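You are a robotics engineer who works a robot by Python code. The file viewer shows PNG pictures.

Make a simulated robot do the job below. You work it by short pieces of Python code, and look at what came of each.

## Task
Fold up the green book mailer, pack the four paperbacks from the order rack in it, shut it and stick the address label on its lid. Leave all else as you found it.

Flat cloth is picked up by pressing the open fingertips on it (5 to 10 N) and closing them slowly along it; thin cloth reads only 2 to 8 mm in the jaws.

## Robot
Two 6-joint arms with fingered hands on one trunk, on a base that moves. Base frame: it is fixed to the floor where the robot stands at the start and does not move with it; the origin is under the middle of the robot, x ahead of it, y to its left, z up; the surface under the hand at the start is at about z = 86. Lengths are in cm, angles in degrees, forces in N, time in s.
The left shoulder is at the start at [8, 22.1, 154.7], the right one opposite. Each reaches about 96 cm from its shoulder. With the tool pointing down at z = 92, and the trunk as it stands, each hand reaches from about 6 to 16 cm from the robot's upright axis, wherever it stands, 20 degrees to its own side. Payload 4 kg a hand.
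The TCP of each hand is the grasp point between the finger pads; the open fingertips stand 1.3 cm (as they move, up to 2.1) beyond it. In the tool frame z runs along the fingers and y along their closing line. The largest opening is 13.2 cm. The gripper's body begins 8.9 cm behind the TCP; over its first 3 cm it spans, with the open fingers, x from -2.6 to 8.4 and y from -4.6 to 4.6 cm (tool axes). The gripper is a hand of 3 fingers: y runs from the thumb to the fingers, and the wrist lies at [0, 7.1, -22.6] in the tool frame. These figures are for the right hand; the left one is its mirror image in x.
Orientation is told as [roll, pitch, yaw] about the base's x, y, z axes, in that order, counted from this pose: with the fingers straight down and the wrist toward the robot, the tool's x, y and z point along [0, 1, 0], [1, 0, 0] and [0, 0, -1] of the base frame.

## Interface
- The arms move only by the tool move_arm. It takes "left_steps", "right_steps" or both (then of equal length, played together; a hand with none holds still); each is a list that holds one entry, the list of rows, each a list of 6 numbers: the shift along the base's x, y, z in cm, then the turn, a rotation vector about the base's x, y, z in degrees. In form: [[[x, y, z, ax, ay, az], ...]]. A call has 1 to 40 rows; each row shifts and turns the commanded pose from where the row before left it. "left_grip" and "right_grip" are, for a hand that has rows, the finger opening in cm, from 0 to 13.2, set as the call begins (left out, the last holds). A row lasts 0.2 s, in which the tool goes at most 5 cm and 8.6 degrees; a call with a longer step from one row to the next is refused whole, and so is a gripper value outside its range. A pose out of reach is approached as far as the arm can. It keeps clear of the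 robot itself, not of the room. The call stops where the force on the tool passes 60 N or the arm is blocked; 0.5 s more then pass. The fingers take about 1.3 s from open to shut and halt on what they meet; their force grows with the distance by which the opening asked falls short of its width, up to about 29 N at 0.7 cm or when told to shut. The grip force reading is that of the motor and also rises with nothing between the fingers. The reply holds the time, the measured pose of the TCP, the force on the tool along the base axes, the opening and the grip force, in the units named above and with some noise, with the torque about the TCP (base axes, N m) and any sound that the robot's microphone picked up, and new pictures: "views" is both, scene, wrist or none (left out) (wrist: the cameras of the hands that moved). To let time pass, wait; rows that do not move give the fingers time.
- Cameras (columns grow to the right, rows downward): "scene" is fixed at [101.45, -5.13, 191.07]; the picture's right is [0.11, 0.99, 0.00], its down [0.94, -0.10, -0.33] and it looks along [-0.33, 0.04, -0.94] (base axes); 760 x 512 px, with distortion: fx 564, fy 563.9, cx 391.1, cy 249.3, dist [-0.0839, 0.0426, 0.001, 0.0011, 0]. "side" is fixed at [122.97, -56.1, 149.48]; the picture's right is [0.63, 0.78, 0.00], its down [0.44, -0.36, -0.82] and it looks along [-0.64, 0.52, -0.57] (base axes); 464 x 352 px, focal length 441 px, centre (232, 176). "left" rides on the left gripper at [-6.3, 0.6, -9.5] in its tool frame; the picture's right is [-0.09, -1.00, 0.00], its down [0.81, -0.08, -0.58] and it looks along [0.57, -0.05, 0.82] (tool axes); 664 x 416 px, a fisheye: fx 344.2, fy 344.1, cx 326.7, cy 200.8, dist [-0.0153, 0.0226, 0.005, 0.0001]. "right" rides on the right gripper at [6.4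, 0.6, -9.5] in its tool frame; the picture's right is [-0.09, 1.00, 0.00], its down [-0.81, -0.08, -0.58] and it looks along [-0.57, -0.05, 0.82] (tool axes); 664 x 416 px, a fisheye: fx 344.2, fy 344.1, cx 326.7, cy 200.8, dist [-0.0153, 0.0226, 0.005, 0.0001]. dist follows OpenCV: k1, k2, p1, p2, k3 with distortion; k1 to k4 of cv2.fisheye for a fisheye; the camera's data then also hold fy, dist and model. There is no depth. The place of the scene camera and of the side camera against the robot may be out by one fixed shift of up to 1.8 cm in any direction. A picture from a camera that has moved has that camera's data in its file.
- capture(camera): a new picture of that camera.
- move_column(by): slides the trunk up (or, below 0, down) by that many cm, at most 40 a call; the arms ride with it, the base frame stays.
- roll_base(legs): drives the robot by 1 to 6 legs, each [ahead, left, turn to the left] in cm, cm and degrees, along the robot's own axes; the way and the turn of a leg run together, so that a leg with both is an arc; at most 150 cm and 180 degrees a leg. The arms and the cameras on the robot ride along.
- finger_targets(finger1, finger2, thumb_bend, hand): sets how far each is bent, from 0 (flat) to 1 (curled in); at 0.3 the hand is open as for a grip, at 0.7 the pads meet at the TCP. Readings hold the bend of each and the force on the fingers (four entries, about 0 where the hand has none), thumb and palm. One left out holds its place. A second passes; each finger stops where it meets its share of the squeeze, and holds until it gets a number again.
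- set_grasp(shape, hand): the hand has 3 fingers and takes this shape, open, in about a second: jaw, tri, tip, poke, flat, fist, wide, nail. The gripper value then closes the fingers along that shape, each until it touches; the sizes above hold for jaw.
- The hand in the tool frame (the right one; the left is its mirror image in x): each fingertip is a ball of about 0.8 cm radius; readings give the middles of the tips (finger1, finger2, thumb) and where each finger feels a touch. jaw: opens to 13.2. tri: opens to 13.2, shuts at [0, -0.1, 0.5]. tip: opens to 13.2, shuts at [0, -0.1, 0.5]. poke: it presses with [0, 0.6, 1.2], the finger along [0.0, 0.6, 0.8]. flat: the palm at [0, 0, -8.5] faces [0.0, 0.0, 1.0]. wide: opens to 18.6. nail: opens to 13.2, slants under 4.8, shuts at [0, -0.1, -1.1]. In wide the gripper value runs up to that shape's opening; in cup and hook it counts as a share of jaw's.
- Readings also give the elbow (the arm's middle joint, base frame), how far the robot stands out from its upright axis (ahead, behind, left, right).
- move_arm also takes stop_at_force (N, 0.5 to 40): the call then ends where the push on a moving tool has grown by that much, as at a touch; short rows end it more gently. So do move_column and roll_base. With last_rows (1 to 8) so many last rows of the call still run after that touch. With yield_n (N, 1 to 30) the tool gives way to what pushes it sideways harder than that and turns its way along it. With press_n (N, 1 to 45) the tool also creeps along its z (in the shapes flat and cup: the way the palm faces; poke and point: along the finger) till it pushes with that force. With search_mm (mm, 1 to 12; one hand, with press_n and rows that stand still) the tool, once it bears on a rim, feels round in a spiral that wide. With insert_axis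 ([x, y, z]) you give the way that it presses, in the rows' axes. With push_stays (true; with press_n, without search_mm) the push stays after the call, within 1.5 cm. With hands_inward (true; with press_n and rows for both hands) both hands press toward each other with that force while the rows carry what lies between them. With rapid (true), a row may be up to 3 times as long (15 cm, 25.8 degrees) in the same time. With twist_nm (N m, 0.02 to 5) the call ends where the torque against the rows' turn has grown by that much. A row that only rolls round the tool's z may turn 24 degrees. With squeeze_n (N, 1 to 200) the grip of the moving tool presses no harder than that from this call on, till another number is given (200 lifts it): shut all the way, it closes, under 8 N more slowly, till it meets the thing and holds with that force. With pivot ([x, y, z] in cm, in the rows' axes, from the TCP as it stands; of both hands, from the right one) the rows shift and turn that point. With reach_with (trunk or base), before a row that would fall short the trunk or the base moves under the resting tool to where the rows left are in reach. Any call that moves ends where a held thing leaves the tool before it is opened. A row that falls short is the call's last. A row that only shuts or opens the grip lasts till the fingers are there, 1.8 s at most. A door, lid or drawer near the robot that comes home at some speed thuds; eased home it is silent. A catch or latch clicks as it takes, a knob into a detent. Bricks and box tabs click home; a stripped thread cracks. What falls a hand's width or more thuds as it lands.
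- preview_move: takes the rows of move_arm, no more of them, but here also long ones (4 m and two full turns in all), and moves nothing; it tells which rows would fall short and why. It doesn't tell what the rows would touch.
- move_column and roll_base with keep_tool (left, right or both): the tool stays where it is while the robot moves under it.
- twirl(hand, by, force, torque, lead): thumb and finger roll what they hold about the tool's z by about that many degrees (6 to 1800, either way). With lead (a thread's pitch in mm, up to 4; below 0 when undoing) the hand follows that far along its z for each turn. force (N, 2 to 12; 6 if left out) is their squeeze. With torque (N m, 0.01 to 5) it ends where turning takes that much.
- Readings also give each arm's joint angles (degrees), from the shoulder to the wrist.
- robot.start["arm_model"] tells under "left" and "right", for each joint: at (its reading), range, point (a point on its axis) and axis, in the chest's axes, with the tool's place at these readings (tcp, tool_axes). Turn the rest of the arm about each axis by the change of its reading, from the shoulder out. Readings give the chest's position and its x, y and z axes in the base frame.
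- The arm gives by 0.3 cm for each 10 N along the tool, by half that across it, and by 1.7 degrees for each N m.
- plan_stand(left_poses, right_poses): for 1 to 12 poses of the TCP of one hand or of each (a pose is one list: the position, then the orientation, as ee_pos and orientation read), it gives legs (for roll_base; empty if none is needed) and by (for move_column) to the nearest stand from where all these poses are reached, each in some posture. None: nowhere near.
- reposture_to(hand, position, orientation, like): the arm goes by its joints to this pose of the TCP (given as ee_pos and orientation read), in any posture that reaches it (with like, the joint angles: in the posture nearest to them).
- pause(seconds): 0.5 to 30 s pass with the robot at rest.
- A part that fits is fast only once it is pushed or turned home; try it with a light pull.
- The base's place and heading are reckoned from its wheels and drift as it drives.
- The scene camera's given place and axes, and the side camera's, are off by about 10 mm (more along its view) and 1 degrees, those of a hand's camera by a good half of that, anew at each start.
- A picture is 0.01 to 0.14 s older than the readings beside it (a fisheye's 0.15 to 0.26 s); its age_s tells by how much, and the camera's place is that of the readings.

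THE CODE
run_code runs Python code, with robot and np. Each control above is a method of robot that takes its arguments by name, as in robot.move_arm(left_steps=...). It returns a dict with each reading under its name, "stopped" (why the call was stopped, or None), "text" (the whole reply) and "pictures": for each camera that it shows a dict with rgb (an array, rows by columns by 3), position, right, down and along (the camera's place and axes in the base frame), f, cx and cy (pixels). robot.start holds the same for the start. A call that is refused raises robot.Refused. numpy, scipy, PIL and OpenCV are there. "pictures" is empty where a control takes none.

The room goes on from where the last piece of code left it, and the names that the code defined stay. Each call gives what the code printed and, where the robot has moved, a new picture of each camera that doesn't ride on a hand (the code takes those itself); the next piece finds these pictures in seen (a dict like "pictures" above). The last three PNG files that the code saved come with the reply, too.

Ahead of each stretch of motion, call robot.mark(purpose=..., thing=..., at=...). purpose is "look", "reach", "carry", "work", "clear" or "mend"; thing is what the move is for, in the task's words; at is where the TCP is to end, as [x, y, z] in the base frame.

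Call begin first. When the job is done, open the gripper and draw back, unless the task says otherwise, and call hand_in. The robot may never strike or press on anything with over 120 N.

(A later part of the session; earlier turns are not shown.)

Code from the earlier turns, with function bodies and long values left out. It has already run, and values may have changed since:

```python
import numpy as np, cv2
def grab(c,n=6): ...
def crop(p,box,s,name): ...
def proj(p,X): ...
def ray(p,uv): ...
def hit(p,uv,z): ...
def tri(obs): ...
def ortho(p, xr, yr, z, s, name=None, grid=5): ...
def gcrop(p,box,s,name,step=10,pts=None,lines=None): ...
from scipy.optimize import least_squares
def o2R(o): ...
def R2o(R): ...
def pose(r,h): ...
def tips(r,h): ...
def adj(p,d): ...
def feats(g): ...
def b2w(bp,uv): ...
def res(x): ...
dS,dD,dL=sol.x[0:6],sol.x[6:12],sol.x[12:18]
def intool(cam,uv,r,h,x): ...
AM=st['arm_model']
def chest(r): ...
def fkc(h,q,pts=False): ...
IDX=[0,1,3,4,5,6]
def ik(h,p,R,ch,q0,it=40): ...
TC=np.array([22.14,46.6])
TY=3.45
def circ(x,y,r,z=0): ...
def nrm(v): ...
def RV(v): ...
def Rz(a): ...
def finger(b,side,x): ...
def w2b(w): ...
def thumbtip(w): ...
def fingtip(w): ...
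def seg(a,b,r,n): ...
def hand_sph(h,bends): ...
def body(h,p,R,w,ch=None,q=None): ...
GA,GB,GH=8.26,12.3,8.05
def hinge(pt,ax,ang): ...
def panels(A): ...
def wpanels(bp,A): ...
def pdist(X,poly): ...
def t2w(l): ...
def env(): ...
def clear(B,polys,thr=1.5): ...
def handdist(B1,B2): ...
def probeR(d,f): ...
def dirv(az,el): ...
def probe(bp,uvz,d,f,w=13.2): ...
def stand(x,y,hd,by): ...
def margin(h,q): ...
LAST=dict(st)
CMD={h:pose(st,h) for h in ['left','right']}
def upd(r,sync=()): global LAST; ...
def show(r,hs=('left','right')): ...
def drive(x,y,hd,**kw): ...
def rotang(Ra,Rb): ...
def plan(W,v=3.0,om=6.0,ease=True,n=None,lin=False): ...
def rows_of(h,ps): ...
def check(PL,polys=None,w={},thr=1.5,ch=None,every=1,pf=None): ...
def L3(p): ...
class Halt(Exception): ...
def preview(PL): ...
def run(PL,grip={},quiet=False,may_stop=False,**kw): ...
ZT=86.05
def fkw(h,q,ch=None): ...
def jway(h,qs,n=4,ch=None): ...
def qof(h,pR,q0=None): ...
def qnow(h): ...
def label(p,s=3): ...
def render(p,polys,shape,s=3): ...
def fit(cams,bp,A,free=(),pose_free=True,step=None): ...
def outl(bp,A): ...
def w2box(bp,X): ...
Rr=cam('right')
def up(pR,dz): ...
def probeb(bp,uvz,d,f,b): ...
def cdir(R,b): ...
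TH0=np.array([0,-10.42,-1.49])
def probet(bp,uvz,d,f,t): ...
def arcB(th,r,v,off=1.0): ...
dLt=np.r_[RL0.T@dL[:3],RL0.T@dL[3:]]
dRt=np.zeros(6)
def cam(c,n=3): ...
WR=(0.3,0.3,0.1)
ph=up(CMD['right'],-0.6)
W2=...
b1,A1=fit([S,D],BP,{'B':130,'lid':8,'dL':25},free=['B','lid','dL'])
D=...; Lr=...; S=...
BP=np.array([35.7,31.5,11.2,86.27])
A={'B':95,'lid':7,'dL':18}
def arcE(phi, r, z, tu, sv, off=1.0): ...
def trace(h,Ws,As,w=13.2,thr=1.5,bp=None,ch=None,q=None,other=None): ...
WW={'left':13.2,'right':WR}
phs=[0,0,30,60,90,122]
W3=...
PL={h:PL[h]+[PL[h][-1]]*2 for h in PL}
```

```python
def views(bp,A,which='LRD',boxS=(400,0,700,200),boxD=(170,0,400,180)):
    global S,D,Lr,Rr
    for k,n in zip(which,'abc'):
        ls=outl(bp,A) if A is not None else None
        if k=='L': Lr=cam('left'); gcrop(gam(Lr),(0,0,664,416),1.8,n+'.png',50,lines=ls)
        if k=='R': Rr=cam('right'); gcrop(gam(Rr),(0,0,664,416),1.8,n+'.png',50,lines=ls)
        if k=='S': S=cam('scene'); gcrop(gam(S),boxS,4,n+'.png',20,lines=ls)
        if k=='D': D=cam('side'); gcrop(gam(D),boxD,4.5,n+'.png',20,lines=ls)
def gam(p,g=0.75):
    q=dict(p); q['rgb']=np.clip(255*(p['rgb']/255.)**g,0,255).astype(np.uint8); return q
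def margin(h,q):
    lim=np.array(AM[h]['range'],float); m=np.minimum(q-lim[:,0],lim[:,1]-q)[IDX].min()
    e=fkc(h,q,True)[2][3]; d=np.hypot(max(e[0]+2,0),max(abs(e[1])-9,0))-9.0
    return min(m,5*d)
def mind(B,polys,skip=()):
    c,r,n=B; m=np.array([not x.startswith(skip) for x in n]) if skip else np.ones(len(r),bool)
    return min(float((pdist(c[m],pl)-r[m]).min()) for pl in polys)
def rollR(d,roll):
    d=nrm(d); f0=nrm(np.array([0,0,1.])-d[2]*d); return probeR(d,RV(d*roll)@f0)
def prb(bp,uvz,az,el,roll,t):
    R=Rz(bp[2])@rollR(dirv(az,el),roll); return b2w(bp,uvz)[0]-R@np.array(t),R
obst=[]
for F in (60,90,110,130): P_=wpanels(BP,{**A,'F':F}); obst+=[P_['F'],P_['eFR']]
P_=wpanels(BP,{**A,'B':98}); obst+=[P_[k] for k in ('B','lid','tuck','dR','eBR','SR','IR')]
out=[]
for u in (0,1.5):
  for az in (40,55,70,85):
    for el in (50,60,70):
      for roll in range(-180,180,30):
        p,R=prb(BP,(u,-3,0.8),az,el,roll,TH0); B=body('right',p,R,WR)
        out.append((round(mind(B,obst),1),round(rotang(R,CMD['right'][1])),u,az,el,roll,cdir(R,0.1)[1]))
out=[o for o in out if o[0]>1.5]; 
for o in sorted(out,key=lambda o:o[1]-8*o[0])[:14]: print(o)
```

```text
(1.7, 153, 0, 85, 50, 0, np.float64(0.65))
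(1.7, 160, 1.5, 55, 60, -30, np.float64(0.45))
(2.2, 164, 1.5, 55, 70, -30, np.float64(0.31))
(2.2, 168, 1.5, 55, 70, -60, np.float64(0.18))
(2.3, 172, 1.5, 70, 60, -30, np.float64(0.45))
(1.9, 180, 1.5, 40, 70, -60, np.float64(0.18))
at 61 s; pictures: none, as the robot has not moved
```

```python
oF=[];
for F in (60,90,110,128): P_=wpanels(BP,{**A,'F':F}); oF+=[P_['F'],P_['eFR']]
P_=wpanels(BP,A); oB=[P_[k] for k in ('B','lid','tuck','dR','eBR')]; oT=[P_[k] for k in ('SR','IR')]
out=[]
for u in (0,1.5,3,4.5):
  for az in (0,20,40,60):
    for el in (45,52,60,68):
      for roll in (45,60,75,90,105):
        p,R=prb(BP,(u,-3,0.8),az,el,roll,TH0); B=body('right',p,R,WR)
        a,b_,c=mind(B,oF),mind(B,oB),mind(B,oT)
        out.append((round(min(a,b_+0.7,c),1),round(a,1),round(b_,1),round(c,1),round(rotang(R,CMD['right'][1])),u,az,el,roll,float(cdir(R,0.1)[1])))
for o in sorted(out,reverse=True)[:12]: print(o)
```

```text
(1.8, 1.8, 1.2, 8.5, 27, 3, 0, 60, 75, 0.14)
(1.7, 1.9, 1.0, 6.0, 25, 3, 20, 60, 105, -0.12)
(1.6, 1.6, 1.7, 7.9, 25, 3, 0, 60, 90, 0.01)
(1.4, 1.9, 0.7, 7.9, 28, 3, 20, 60, 90, 0.01)
(1.3, 1.5, 0.6, 7.2, 33, 1.5, 20, 68, 105, -0.08)
(1.3, 1.4, 0.6, 8.4, 34, 1.5, 0, 68, 75, 0.11)
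(1.3, 1.3, 1.1, 8.4, 33, 1.5, 0, 68, 90, 0.01)
(1.3, 1.3, 0.9, 6.0, 34, 1.5, 40, 60, 105, -0.12)
(1.0, 2.1, 0.3, 7.9, 25, 4.5, 0, 60, 90, 0.01)
(0.9, 1.6, 0.2, 8.4, 35, 1.5, 20, 68, 90, 0.01)
(0.9, 0.9, 0.3, 8.5, 32, 4.5, 0, 52, 60, 0.32)
(0.8, 1.9, 0.1, 8.5, 36, 3, 0, 60, 60, 0.26)
at 61 s; pictures: none, as the robot has not moved
```

```python
def sideR(theta,lean,sv=1):
    t=np.radians(theta); y=np.array([0,-sv*np.sin(t),np.cos(t)]); z=np.array([0,-sv*np.cos(t),-np.sin(t)])
    l=np.radians(lean); z=z*np.cos(l)+np.array([1,0,0])*np.sin(l); return np.c_[np.cross(y,z),y,z]
def atp(bp,uvz,Rb,t): R=Rz(bp[2])@Rb; return b2w(bp,uvz)[0]-R@np.array(t),R
def arcF(th,r,v,off=1.0):
    t=np.radians(th); return (-GA-r*np.cos(t)-off*np.sin(t),v,r*np.sin(t)-off*np.cos(t))
TT=thumbtip(13.2); WS=5.9
keys={'hold':('right',prb(BP,(3,-3,0.6),10,60,95,TH0)),'holdnow':('right',CMD['right']),'E0':('left',W3[1]),'E1':('left',W3[3]),'E2':('left',W3[-1]),
'F0':('left',prb(BP,(-14.6,3,-1.8),-60,8,0,TT)),'F1':('left',prb(BP,arcF(128,6,3),-55,25,0,TT)),
'G0':('left',prb(BP,arcE(0,5.6,3,-1,1),-50,20,0,TT)),'G1':('left',prb(BP,arcE(122,5.6,3,-1,1),-90,25,0,TT)),
'S0':('left',atp(BP,(-1,25,-1.8),sideR(0,15),fingtip(WS))),'S1':('left',atp(BP,(-1,13.3,5),sideR(20,15),thumbtip(WS))),'S2':('left',atp(BP,(-1,13.3,2.8),sideR(72,12),thumbtip(WS)))}
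out=[]
for sx in [-30,-25,-20]:
  for sy in [30,38,46]:
    for hd in [10,-5,-18]:
      for by in [-12,-18]:
        ch=stand(sx,sy,hd,by); ms=[]
        for k,(h,(p,R)) in keys.items():
            q,e=ik(h,p,R,ch,[0,0,0,100,50 if h=='left' else 10,-60,0],40); ms.append(min(margin(h,q),abs(q[5]))-10*e*(e>0.05))
        out.append((round(float(min(ms)),1),sx,sy,hd,by,list(keys)[int(np.argmin(ms))]))
for o in sorted(out,reverse=True)[:12]: print(o)
```

```text
(8.6, -25, 46, 10, -12, 'S2')
(8.1, -25, 38, 10, -12, 'S2')
(7.5, -30, 38, -5, -12, 'S2')
(7.3, -30, 46, -5, -12, 'S2')
(6.5, -30, 46, 10, -18, 'S2')
(5.2, -30, 38, 10, -18, 'S2')
(3.9, -20, 38, 10, -12, 'S2')
(2.6, -25, 46, -5, -12, 'S2')
(2.5, -30, 46, -18, -12, 'G0')
(2.2, -20, 30, 10, -12, 'G0')
(1.3, -25, 30, 10, -18, 'S2')
(0.3, -25, 46, 10, -18, 'S2')
at 61 s; pictures: none, as the robot has not moved
```

```python
for s_ in [(-26,42,3,-12),(-27,42,0,-8),(-28,44,-5,-14)]:
    ch=stand(*s_); print(s_)
    for k,(h,(p,R)) in keys.items():
        q,e=ik(h,p,R,ch,[0,0,0,100,50 if h=='left' else 10,-60,0],60); print('   ',k,np.round(q),round(e,1),round(margin(h,q)))
```

```text
(-26, 42, 3, -12)
    hold [ -2.   9.   0.  95.   9. -75.  78.] 0.0 40
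    holdnow [ -0. -13.   0. 106.  21. -42.  67.] 0.0 25
    E0 [  8.  31.   0.  41.  71. -84. -22.] 0.0 31
    E1 [  4.  10.   0.  72.  71. -75. -12.] 0.0 40
    E2 [-11.  -0.   0.  84.  68. -44.  -4.] 0.0 46
    F0 [ -33.   -9.    0.   69.  136.  -28. -143.] 0.0 28
    F1 [-27.  -7.   0.  95.  38. -30. -43.] 0.0 35
    G0 [ -5. -22.   0.  99.  73. -36. -84.] 0.0 25
    G1 [ -1.  13.   0.  67.  66. -78. -95.] 0.0 37
    S0 [  15.   13.    0.   49.   56.  -67. -107.] 0.0 47
    S1 [ -9.   6.   0.  96.  24. -82. -60.] 0.0 33
    S2 [ -30.   24.    0.   79.  -25. -109.  -52.] 0.0 6
(-27, 42, 0, -8)
    hold [ -5.  12.   0.  84.   9. -67.  77.] 0.0 48
    holdnow [ -4.  -9.   0.  96.  23. -36.  64.] 0.0 31
    E0 [ 12.  41.   0.  15.  73. -79. -38.] 0.2 13
    E1 [  8.  12.   0.  63.  73. -73. -19.] 0.0 42
    E2 [ -7.   1.   0.  75.  75. -43. -14.] 0.0 50
    F0 [ -29.   -5.    0.   56.  144.  -35. -152.] 0.0 20
    F1 [-23.  -6.   0.  87.  48. -26. -54.] 0.0 36
    G0 [ -1. -20.   0.  91.  82. -35. -95.] 0.0 21
    G1 [   2.   16.    0.   57.   68.  -75. -103.] 0.0 40
    S0 [  18.   22.    0.   26.   62.  -60. -121.] 0.0 24
    S1 [ -5.   6.   0.  90.  24. -76. -63.] 0.0 39
    S2 [ -27.   23.    0.   74.  -24. -103.  -50.] 0.0 12
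(-28, 44, -5, -14)
    hold [ -8.  17.   0.  87.  10. -76.  77.] 0.0 39
    holdnow [ -6.  -5.   0. 102.  22. -46.  67.] 0.0 37
    E0 [ 16.  26.   0.  53.  70. -86. -15.] 0.0 29
    E1 [ 12.   7.   0.  79.  70. -75.  -7.] 0.0 40
    E2 [ -4.  -2.   0.  89.  64. -44.   1.] 0.0 43
    F0 [ -27.  -12.    0.   76.  136.  -24. -141.] 0.0 28
    F1 [-21.  -8.   0.  99.  32. -32. -36.] 0.0 34
    G0 [  0. -25.   0. 104.  69. -34. -78.] 0.0 20
    G1 [  6.  10.   0.  74.  65. -78. -91.] 0.0 37
    S0 [  22.    8.    0.   60.   54.  -69. -102.] 0.0 46
    S1 [ -2.   5.   0. 100.  23. -85. -57.] 0.0 30
    S2 [ -24.   24.    0.   83.  -25. -113.  -53.] 0.0 2
at 61 s; pictures: none, as the robot has not moved
```

```python
H3=lambda bp,z:prb(bp,(2.8,-3,z),10,60,95,TH0)
CMD['right']=up(CMD['right'],-0.0)
print(CMD['right'][0]-pose(LAST,'right')[0])
PL=plan({'right':[up(CMD['right'],2.0),H3(BP,2.6)]},v=[1.2,1.8],om=5)
check(PL,wpanels(BP,A),w={'right':WR},thr=0.5)
robot.mark(purpose='reach',thing='green book mailer',at=L3(H3(BP,0.8)[0]))
r=run(PL)
r=drive(-25.5,42,2,keep_tool='both')
r=upd(robot.move_column(by=6,keep_tool='both'),('left','right')); show(r)
S=cam('scene'); D=cam('side'); b,A_=fit([S,D],BP,A,free=['B','lid'])
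tp=np.r_[tips(LAST,'left'),tips(LAST,'right')]
gcrop(gam(S),(370,0,730,200),3.8,'a.png',20,pts=tp,lines=outl(b,A_)); gcrop(gam(D),(170,0,400,180),5,'b.png',20,pts=tp,lines=outl(b,A_))
Rr=cam('right'); gcrop(gam(Rr),(0,0,664,416),1.8,'c.png',50,lines=outl(b,A_),pts=tp)
```

```text
[0.04 0.09 0.08]
rows 9 min joint margin 19 end q {'right': array([-16.,   2.,   0., 117.,  11., -91.,  76.])}
  off right [ 0.09 -0.23 -0.83] 3.1
t 64.0 stopped: None base [-11.56, 47.7, -16.4] chestz 136.5
  right [39.16, 19.3, 92.41] [34.2, -33.9, -93.2] F [-0.2, -0.3, 0.3] w 16.45 gf 0.1 [0.1, 0.0, 0.0, 0.0, 0.0, 0.1] q [-16.7, 1.3, 0.0, 116.8, 8.7, -91.5, 75.1]
  > right joints allow a turn about the tool's z of: [80.0, -40.0]
t 67.7 stopped: None base [-25.3, 41.87, 3.2] chestz 136.52
  left [47.21, 56.61, 99.16] [-78.6, -15.2, 47.1] F [0.9, -0.3, 0.6] w 13.22 gf 0.1 [0.0, 0.0, 0.0, 0.1, 0.0, 0.0] q [8.9, 26.2, 0.0, 71.7, 72.1, -94.9, 1.8]
  right [39.66, 20.5, 92.28] [34.3, -33.8, -92.4] F [-0.7, 0.7, -0.3] w 16.49 gf 0.0 [0.0, 0.1, 0.1, 0.0, 0.1, 0.0] q [-3.6, 10.8, 0.0, 105.0, 6.3, -88.4, 79.6]
t 69.4 stopped: None base [-25.3, 41.87, 3.2] chestz 142.67
  left [47.19, 56.56, 99.14] [-78.6, -15.2, 47.1] F [0.4, -1.0, 0.1] w 13.22 gf 0.0 [0.1, 0.0, 0.0, 0.1, 0.1, 0.0] q [8.8, 27.0, 0.0, 60.4, 71.5, -91.5, -8.3]
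  right [39.63, 20.5, 92.23] [34.3, -33.8, -92.4] F [-1.0, -0.7, -0.4] w 16.49 gf 0.0 [0.0, 0.0, 0.1, 0.0, 0.1, 0.1] q [-3.6, 8.5, 0.0, 97.6, 6.4, -78.7, 78.5]
fit [35.65 31.62 11.41 86.27] {'B': 96, 'lid': 7, 'dL': 18}
at 69 s; pictures: scene, side, a.png, b.png, c.png
```

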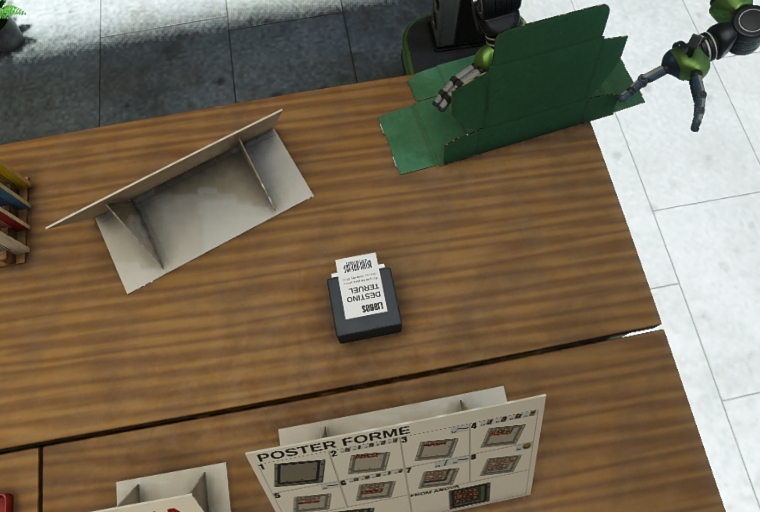

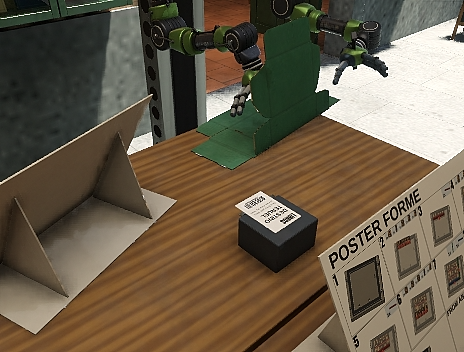

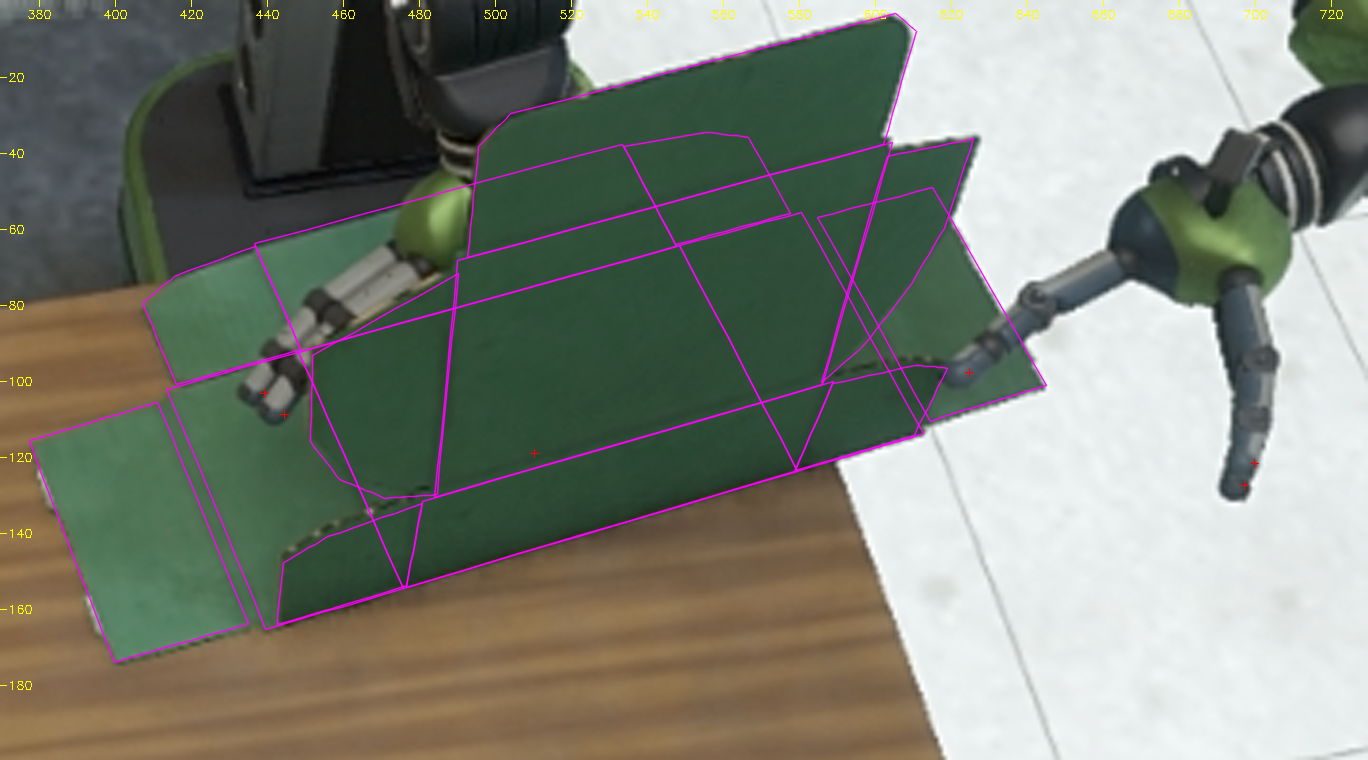

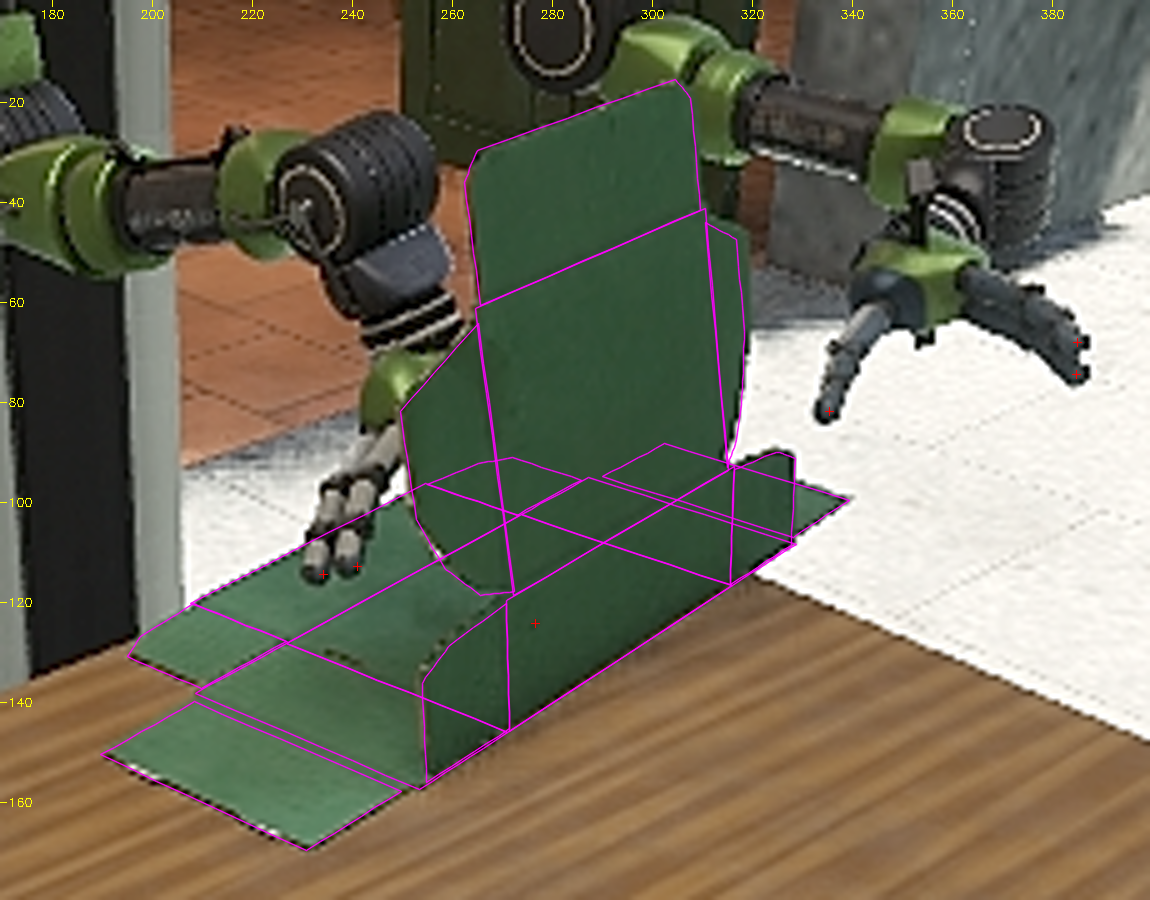

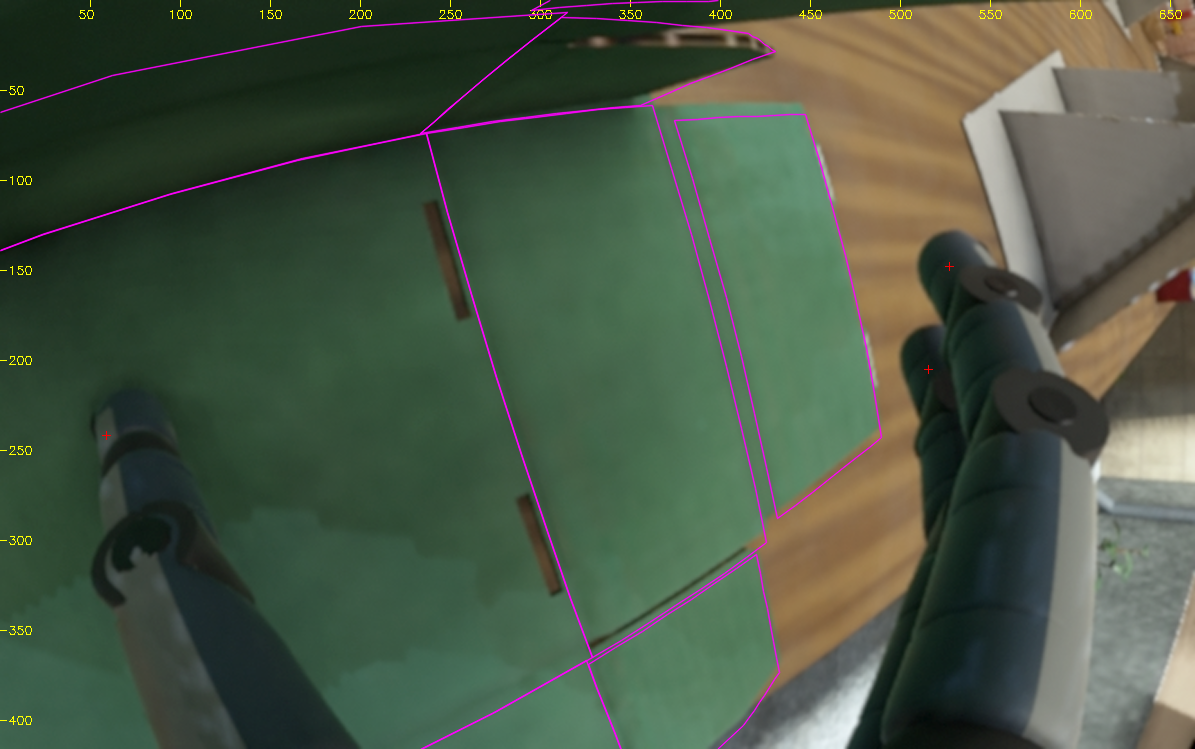

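```python
DRIFT=np.zeros(3); PIV=np.array([35.,30.,0])
def dr(X,d=None):
    d=DRIFT if d is None else d; return (np.array(X,float)-PIV)@Rz(d[2]).T+PIV+[d[0],d[1],0]
def drcam(p,d=None):
    d=DRIFT if d is None else d; q=dict(p); q['position']=dr(p['position'],d)
    for k in ['right','down','along']: q[k]=Rz(d[2])@np.array(p[k])
    return q
_env0=env
def t2w0(l): return b2w((TC[0],TC[1],TY,ZT),l)
E0=_env0()
def env(): return {k:dr(v) for k,v in E0.items()}
def t2w(l): return dr(t2w0(l))
def cam(c,n=3,raw=False):
    p=grab(c,n)
    if c in('scene','side'):
        q=adj(p,dS if c=='scene' else dD); return q if raw else drcam(q)
    R=pose(LAST,c)[1]; d=dLt if c=='left' else dRt
    q=adj(p,np.r_[R@d[:3],R@d[3:]]); q['raw']=p; q['pose']=pose(LAST,c); q['tips']=tips(LAST,c); return q
def bends_now(h):
    bs=np.linspace(0,1,101); out=[]
    for t,side in zip(LAST[h+'_fingertips'],(1,1,-1)):
        T=np.array([finger(b,side,0)[-1] for b in bs]); out.append(float(bs[np.argmin(np.linalg.norm(T[:,1:]-np.array(t)[1:],axis=1))]))
    return tuple(out)
def drift(obs):
    """obs: list of (camera name, hand, tip index, pixel)"""
    global DRIFT
    C={c:cam(c,1,raw=True) for c in ('scene','side')}
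    def f(d): return np.r_[np.concatenate([proj(drcam(C[c],d),tips(LAST,h)[i])[0]-uv for c,h,i,uv in obs]),(d[2]-DRIFT[2])*0.7]
    s=least_squares(f,DRIFT); DRIFT=s.x; print('drift',DRIFT,'res',s.fun)
print(proj(S,tp),proj(D,tp))
drift([('scene','left',2,(622.4,97.4)),('scene','left',1,(694.3,127.2)),('scene','right',0,(441.3,108)),('scene','right',1,(435.7,103.3)),('side','right',1,(232.4,114)),('side','right',0,(239,112.6)),('side','left',2,(334.7,81.8)),('side','left',1,(384.3,74.3))])
S=cam('scene'); D=cam('side'); BP,A=fit([S,D],b,A_,free=['B','lid'])
```

```text
[[699.58 121.37]
 [697.   127.25]
 [624.67  97.52]
 [444.45 108.65]
 [439.05 103.13]
 [510.2  118.78]] [[384.97  67.94]
 [384.85  74.46]
 [335.32  81.75]
 [241.   112.8 ]
 [234.18 114.39]
 [276.59 124.22]]
drift [0.11 0.5  0.18] res [-0.29  0.15 -0.03  0.25  0.42  0.22  0.7  -0.59 -0.06  0.69  0.14  0.51 -0.62  0.3  -0.59  0.55  0.12]
fit [35.77 32.18 11.58 86.27] {'B': 96, 'lid': 7, 'dL': 18}
at 69 s; pictures: none, as the robot has not moved
```

```python
def run(PL,grip={},quiet=False,may_stop=False,soft=(),**kw):
    N=len(next(iter(PL.values())))
    t=preview(PL)
    if 'every row is in reach' not in t: print(t); raise Halt('preview')
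    for a in range(0,N,40):
        k=dict(kw)
        for h in PL:
            k[h+'_steps']=[rows_of(h,PL[h][a:a+40])]
            if h in grip and a==0: k[h+'_grip']=grip[h]
        r=upd(robot.move_arm(**k)); bad=False
        for h in PL:
            tg=PL[h][min(a+39,N-1)]; CMD[h]=tg; p,R=pose(r,h); e=np.linalg.norm(p-tg[0]); ea=rotang(R,tg[1])
            if r['stopped'] or 'press_n' in kw or 'yield_n' in kw: CMD[h]=(p,R)
            if e>0.25 or ea>0.7: print('  off',h,np.round(p-tg[0],2),round(ea,1))
            if (e>2 or ea>6) and not ('press_n' in kw or 'yield_n' in kw or may_stop): bad=True; CMD[h]=(p,R)
        if 'out of reach' in r['text'] or (r['stopped'] and not may_stop): bad=True
        if bad: show(r,list(PL)); raise Halt('move fell short')
        if r['stopped']: break
    if not quiet: show(r,list(PL))
    return r
def show(r,hs=('left','right')):
    print('t',r['clock'],'stopped:',r['stopped'],'base',r['robot x, y, heading'],'chestz',r['chest position'][2])
    for h in hs: print(' ',h,r[h+'_ee_pos'],r[h+'_orientation'],'F',r[h+'_contact_force'],'w',r[h+'_width'],'gf',r[h+'_finger_force'],r[h+'_finger forces'],'q',np.round(r[h+'_joint angles']))
    known=('clock','left_','right_','trunk travel','robot x','stands out','chest ','left joints allow','right joints allow')
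    for l in r['text'].split('\n'):
        if not l.startswith(known): print('  >',l)
def dwell(PL,n): return {h:PL[h]+[PL[h][-1]]*n for h in PL}
W3=[probe(BP,(11,17.8,6.5),dirv(-90,20),(1,0,0.1)),probe(BP,arcE(0,5.6,3.3,1,1,1.9),dirv(-90,20),(1,0,0.1))]+[probe(BP,arcE(p_,5.6,3.0,1,1),dirv(a,20),(1,0,0.1)) for p_,a in zip(phs[2:],[-88,-80,-70,-62])]
ph=H3(BP,-0.1)
PL=dwell(plan({'left':W3,'right':[H3(BP,0.6)]+[ph]*5},v=[1.6,1.3,1.3,1.3,1.3,1.1],om=5),2)
robot.mark(purpose='work',thing='green book mailer',at=L3(PL['left'][-1][0]))
r=run(PL)
views(BP,{**A,'eBL':122},'LDS')
```

```text
off left [ 0.27 -0.1  -0.06] 0.5
  off right [ 0.09 -0.26  0.67] 1.6
t 74.9 stopped: None base [-25.29, 41.86, 3.2] chestz 142.54
  left [38.1, 49.08, 92.39] [-83.6, -24.8, 74.5] F [0.0, 0.4, 0.6] w 13.03 gf 0.0 [0.1, 0.1, 0.0, 0.0, 0.7, 0.0] q [-10.  -2.   0.  86.  67. -45.  -4.]
  right [39.31, 19.97, 91.21] [35.9, -29.7, -95.1] F [1.7, -5.0, 10.9] w 16.85 gf 4.9 [0.1, 0.1, 0.0, 0.0, 10.3, 0.1] q [ -2.   7.   0.  97.  10. -75.  79.]
at 75 s; pictures: scene, side, a.png, b.png, c.png
```

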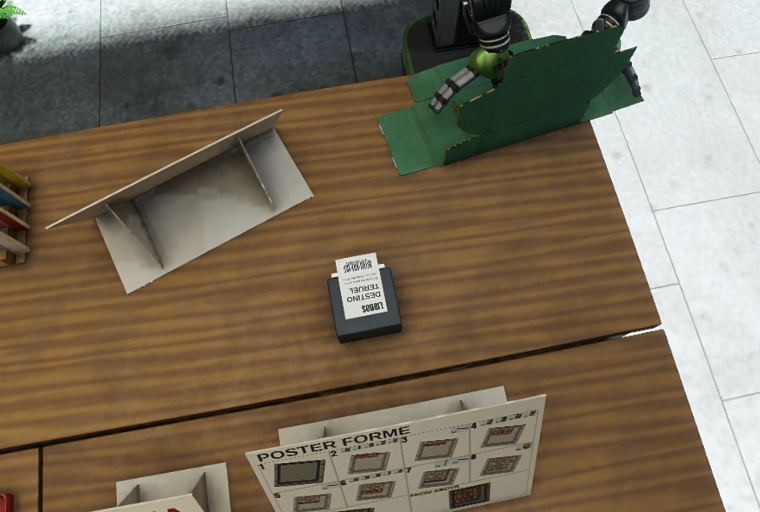

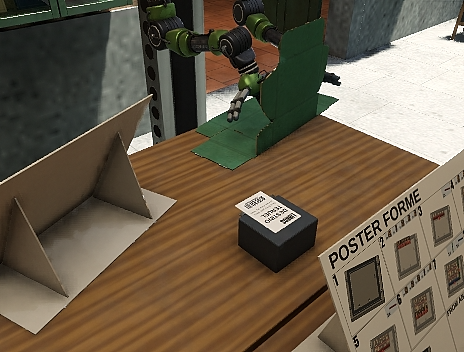

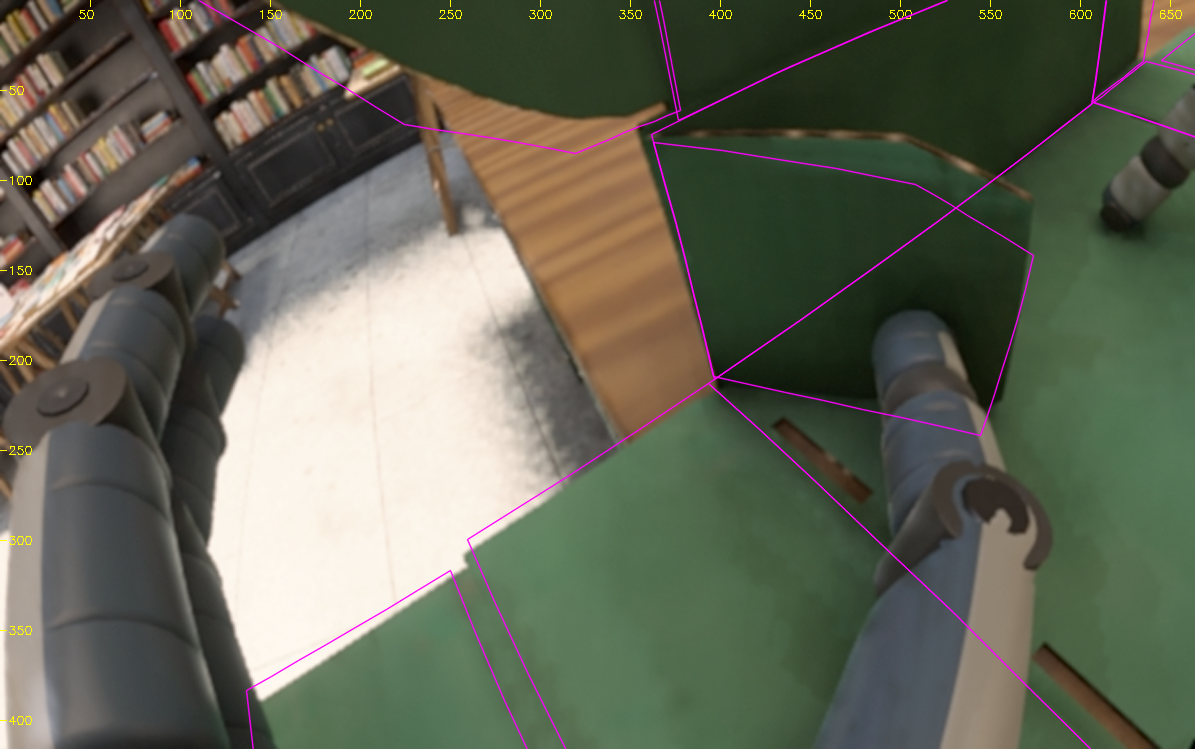

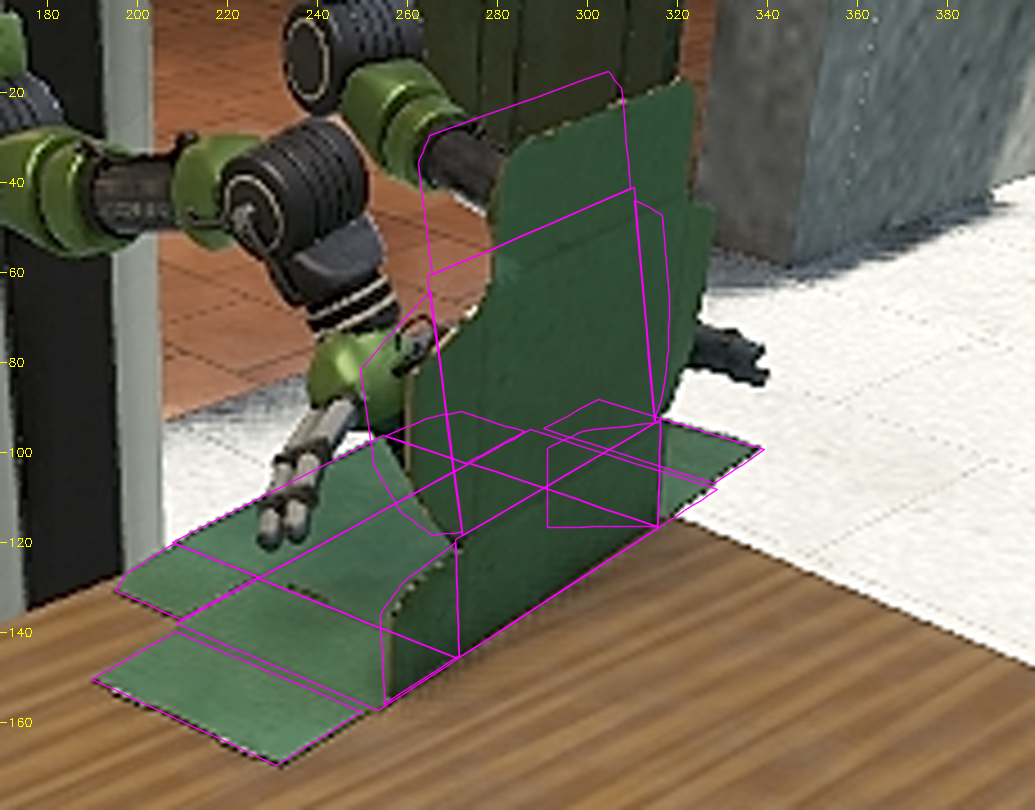

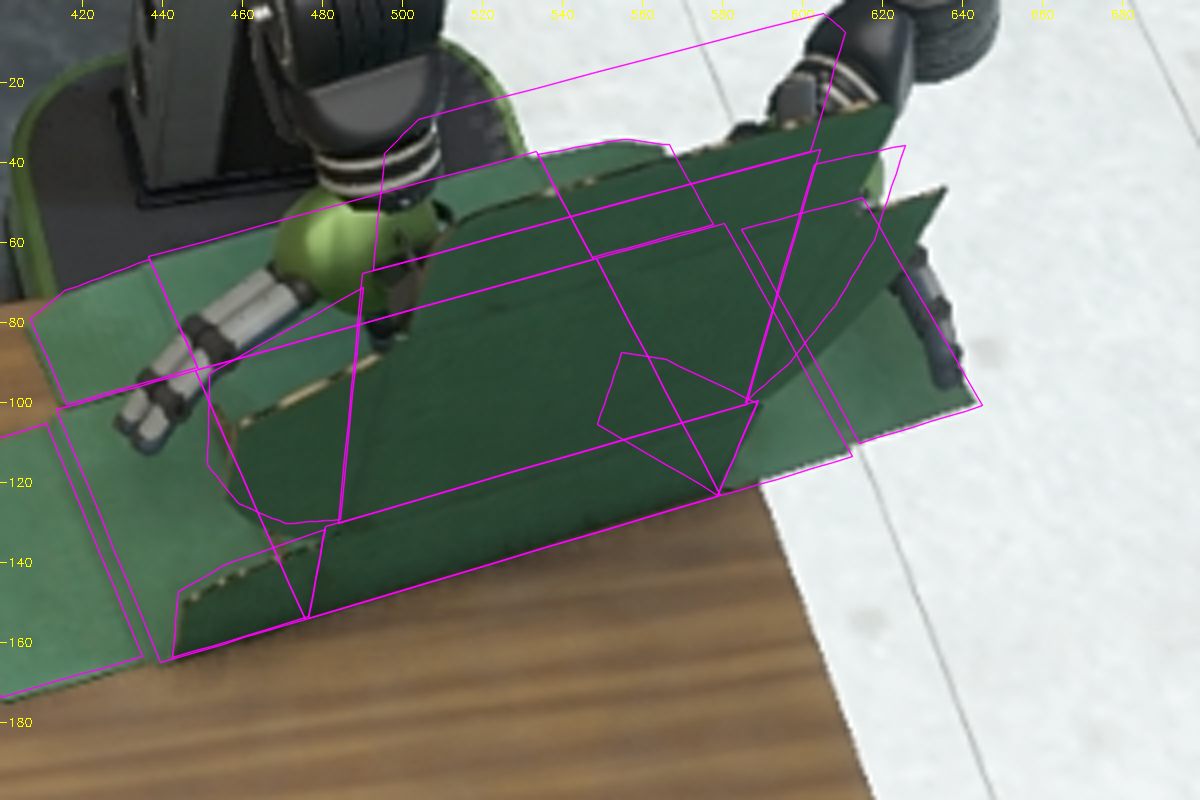

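```python
A['B']=90
W4=[probe(BP,(0,14.5,3.5),dirv(-65,20),(1,0,0.3)),prb(BP,(-4,17.5,5),-65,22,-50,TT)]
PL=plan({'left':W4},v=2.0,om=6); check(PL,wpanels(BP,{**A,'eBL':85}),w={'right':WR},thr=0.5)
robot.mark(purpose='reach',thing='green book mailer',at=L3(prb(BP,(-14.6,3,-1.8),-60,8,0,TT)[0]))
r=run(PL)
S=cam('scene'); D=cam('side'); b,A_=fit([S,D],BP,{**A,'eBL':85},free=['B','lid'])
views(b,A_,'LS')
```

```text
0  left ['eBL:thm:-0.3']
1  left ['eBL:thd:-0.7']
2  left ['eBL:thd:-0.0']
rows 8 min joint margin 25 end q {'left': array([  3., -12.,   0.,  98.,  66., -61., -31.])}
  off left [0.11 0.33 0.1 ] 0.2
t 78.2 stopped: None base [-25.31, 41.89, 3.2] chestz 142.43
  left [29.76, 54.1, 96.55] [-97.6, -44.2, 71.3] F [1.3, -0.5, 0.9] w 13.09 gf 0.0 [0.0, 0.1, 0.0, 0.2, 0.0, 0.0] q [  4. -13.   0.  99.  67. -61. -31.]
fit [35.77 31.97 12.12 86.27] {'B': 86, 'lid': 7, 'dL': 18, 'eBL': 85}
at 78 s; pictures: scene, side, a.png, b.png
```

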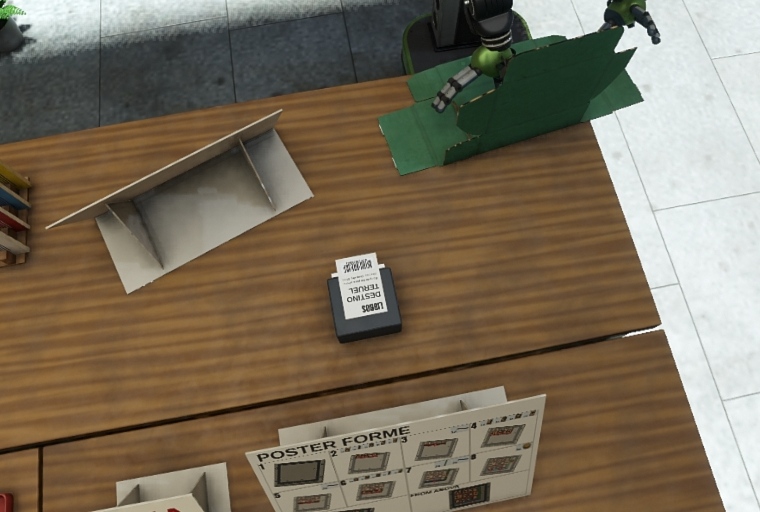

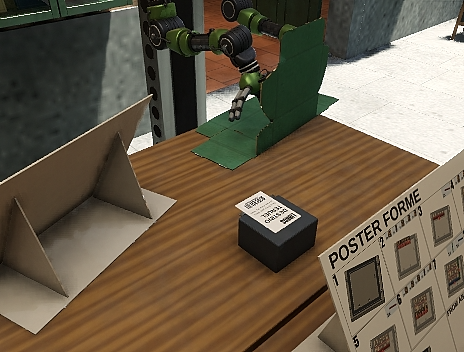

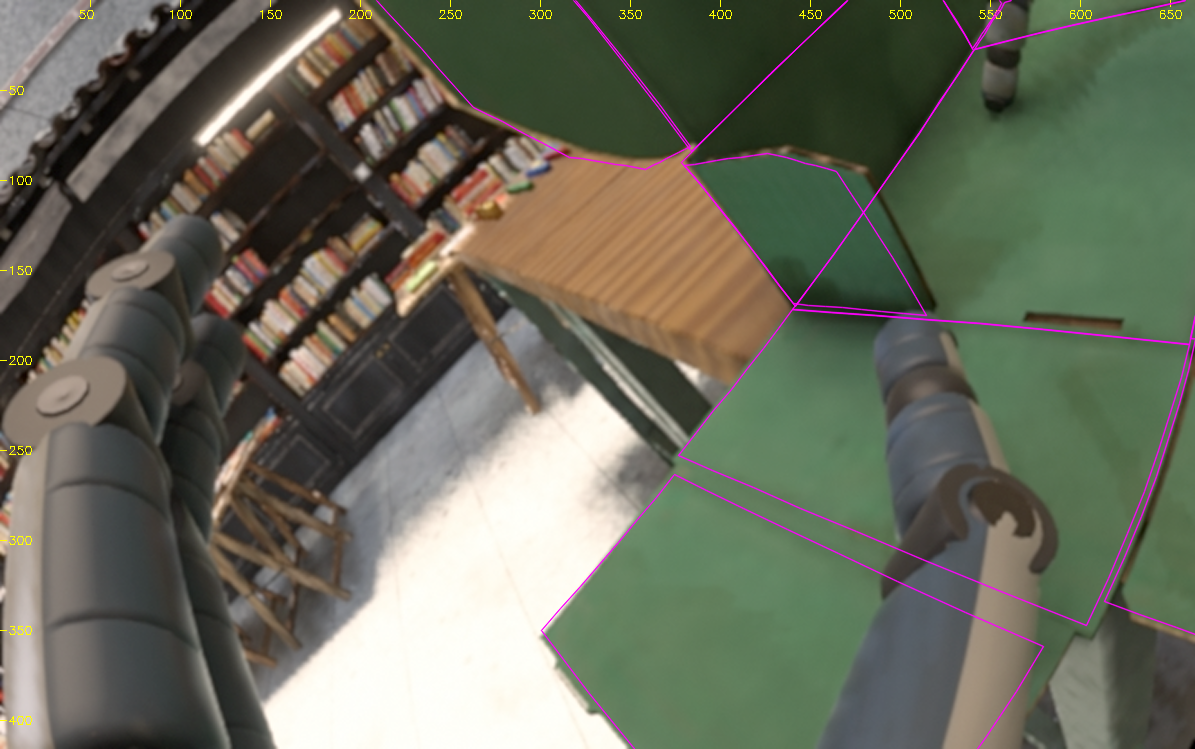

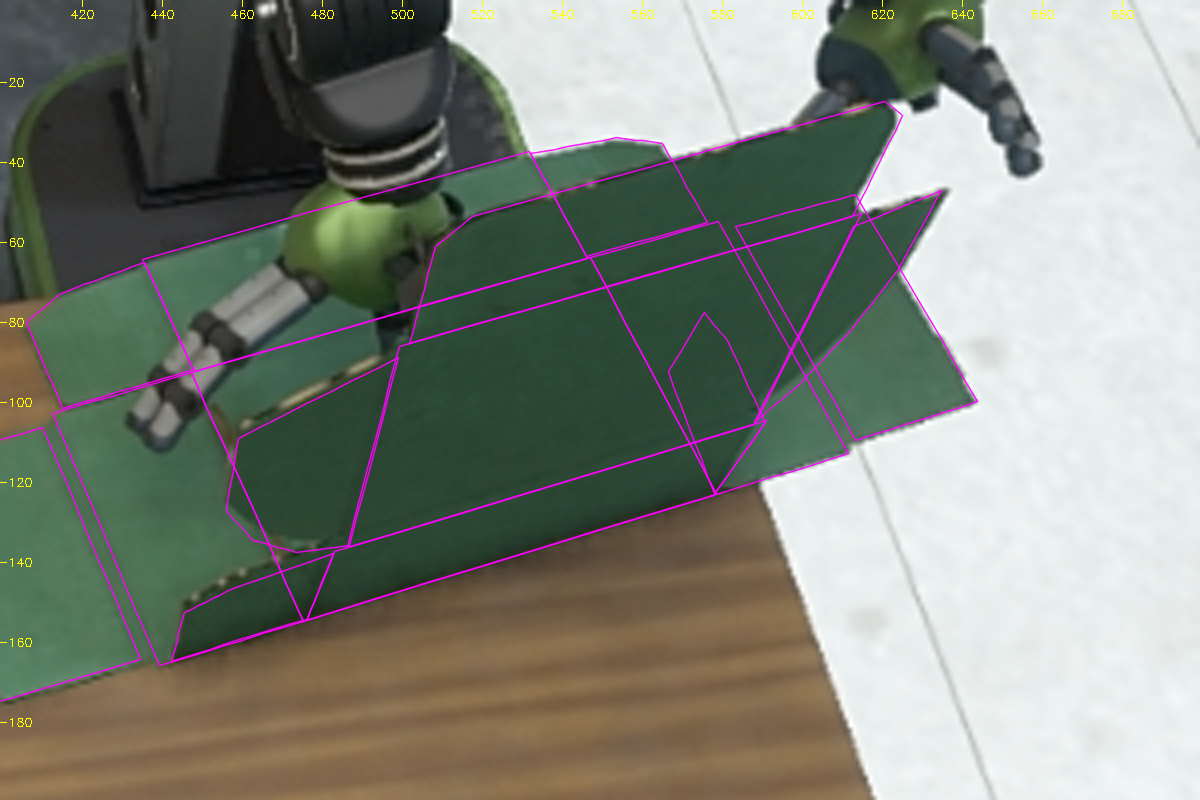

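```python
BP=np.array([35.77,32.05,11.8,86.27]); A={'B':88,'lid':6,'dL':18,'eBL':91}
print(w2box(BP,t2w([(0,0,0),(0,-14,0),(12,0,0)])),w2box(BP,tips(LAST,'right')[2]))
fs=[0,0,0,0,20,45,70,95,115,128]
W5=[prb(BP,(-14,13,4),-62,18,-30,TT),prb(BP,(-19,7,0.5),-60,12,-10,TT),prb(BP,(-18,4,-2.2),-58,8,0,TT),prb(BP,(-14.9,2.8,-2.0),-55,8,0,TT)]+[prb(BP,arcF(t,6.2,2.5,1.2),a,e,0,TT) for t,a,e in zip(fs[4:],[-54,-52,-50,-50,-50,-50],[8,10,12,16,20,23])]
trace('left',W5,[{'F':f} for f in fs])
print([clear(body('right',*pose(LAST,'right'),WR),wpanels(BP,{**A,'F':f}),2) for f in (110,128)])
```

```text
[[-10.21  17.47  -0.22]
 [-12.2    3.61  -0.22]
 [  1.67  15.77  -0.22]] [[ 2.98 -2.84  0.94]]
0 [-13. -25.   0. 102.  76. -40. -57.] 0.0 [] thd-neck:17.7
1 [ -34.  -23.    0.   89.  122.  -20. -117.] 0.0 [] f1d-fore:14.8
2 [ -39.  -15.    0.   74.  155.  -25. -158.] 0.01 [] f1d-fore:13.5
3 [ -39.  -11.    0.   71.  160.  -23. -163.] 0.0 ['F:thd:1.2'] f1d-fore:12.8
4 [ -40.  -13.    0.   79.  160.  -17. -162.] 0.0 ['F:thd:0.4'] f1d-fore:10.7
5 [ -40.  -15.    0.   87.  158.   -8. -158.] 0.01 ['F:thd:0.4'] f1d-fore:8.9
6 [ -39.  -15.    0.   92.  103.   -2. -104.] 0.02 ['F:thd:0.4'] thd-box:7.8
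7 [-35. -13.   0.  95.  35. -11. -36.] 0.0 ['F:thd:0.4'] f1d-wrist:6.0
8 [-32. -11.   0.  96.  28. -18. -30.] 0.01 ['F:thd:0.4'] f1d-wrist:5.0
9 [-31.  -9.   0.  96.  26. -23. -28.] 0.0 ['F:thd:0.4'] f1d-wrist:4.9
[['base:thd:0.1', 'F:box:2.0'], ['base:thd:0.1', 'F:thp:1.7']]
at 78 s; pictures: none, as the robot has not moved
```

```python
W5=[prb(BP,(-14,13,4.5),-60,28,-40,TT),prb(BP,(-19,7,1),-55,33,-35,TT),prb(BP,(-18.3,4,-2.2),-50,35,-32,TT),prb(BP,(-14.7,3,-2.0),-48,35,-32,TT)]+[prb(BP,arcF(t,6.0,3,1.2),a,e,-35,TT) for t,a,e in zip(fs[4:],[-48,-48,-50,-52,-55,-55],[34,33,32,32,32,32])]
trace('left',W5,[{'F':f} for f in fs],thr=2)
```

```text
0 [-18. -26.   0. 112.  49. -40. -18.] 0.0 [] thd-neck:17.5
1 [-46. -25.   0. 109.   2. -28.  33.] 0.0 [] cam-fore:11.8
2 [-53. -19.   0. 100. -19. -29.  55.] 0.0 [] cam-fore:11.1
3 [-49. -14.   0.  97. -15. -30.  51.] 0.0 ['apronF:thd:1.6', 'F:thm:0.6'] f1d-neck:9.8
4 [-49. -15.   0. 102. -14. -33.  52.] 0.0 ['table:thd:1.5', 'apronF:thd:1.5', 'F:thd:0.4'] cam-fore:8.6
5 [-47. -15.   0. 106. -11. -35.  48.] 0.0 ['F:thd:0.4'] cam-fore:7.2
6 [-42. -14.   0. 107.  -1. -36.  36.] 0.0 ['F:thd:0.4'] cam-fore:7.0
7 [-37. -11.   0. 106.   9. -38.  25.] 0.0 ['F:thd:0.4'] thd-box:6.8
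8 [-32.  -9.   0. 104.  19. -40.  12.] 0.0 ['F:thd:0.4'] thd-palm:5.9
9 [-31.  -7.   0. 102.  21. -40.  10.] 0.0 ['F:thd:0.4'] thd-palm:5.8
at 78 s; pictures: none, as the robot has not moved
```

```python
ph=up(CMD['right'],-0.55)
PL=plan({'left':W5[:8],'right':[CMD['right'],ph]+[ph]*6},v=[2.6,2.4,1.8,1.3,1.0,1.1,1.1,1.1],om=6)
robot.mark(purpose='work',thing='green book mailer',at=L3(W5[-1][0]))
r=run(PL)
S=cam('scene'); D=cam('side'); b,A_=fit([S,D],BP,{**A,'F':92},free=['B','lid','F'])
views(b,A_,'LDS')
```

```text
off right [0.06 0.1  1.03] 3.1
t 84.1 stopped: None base [-25.3, 41.87, 3.2] chestz 142.6
  left [26.77, 36.87, 98.93] [-93.2, -61.0, 73.9] F [-3.6, -1.4, -2.9] w 13.13 gf 0.1 [0.2, 0.1, 0.0, 0.0, 3.9, 0.0] q [-37. -12.   0. 108.   9. -39.  25.]
  right [39.28, 20.33, 91.02] [36.0, -28.2, -95.1] F [1.2, 0.4, 16.0] w 16.34 gf 7.9 [0.1, 0.1, 0.0, 0.1, 16.7, 0.0] q [ -2.   7.   0.  97.  12. -74.  79.]
fit [35.87 32.23 11.23 86.27] {'B': 85, 'lid': 7, 'dL': 18, 'eBL': 91, 'F': 90}
at 84 s; pictures: scene, side, a.png, b.png, c.png
```

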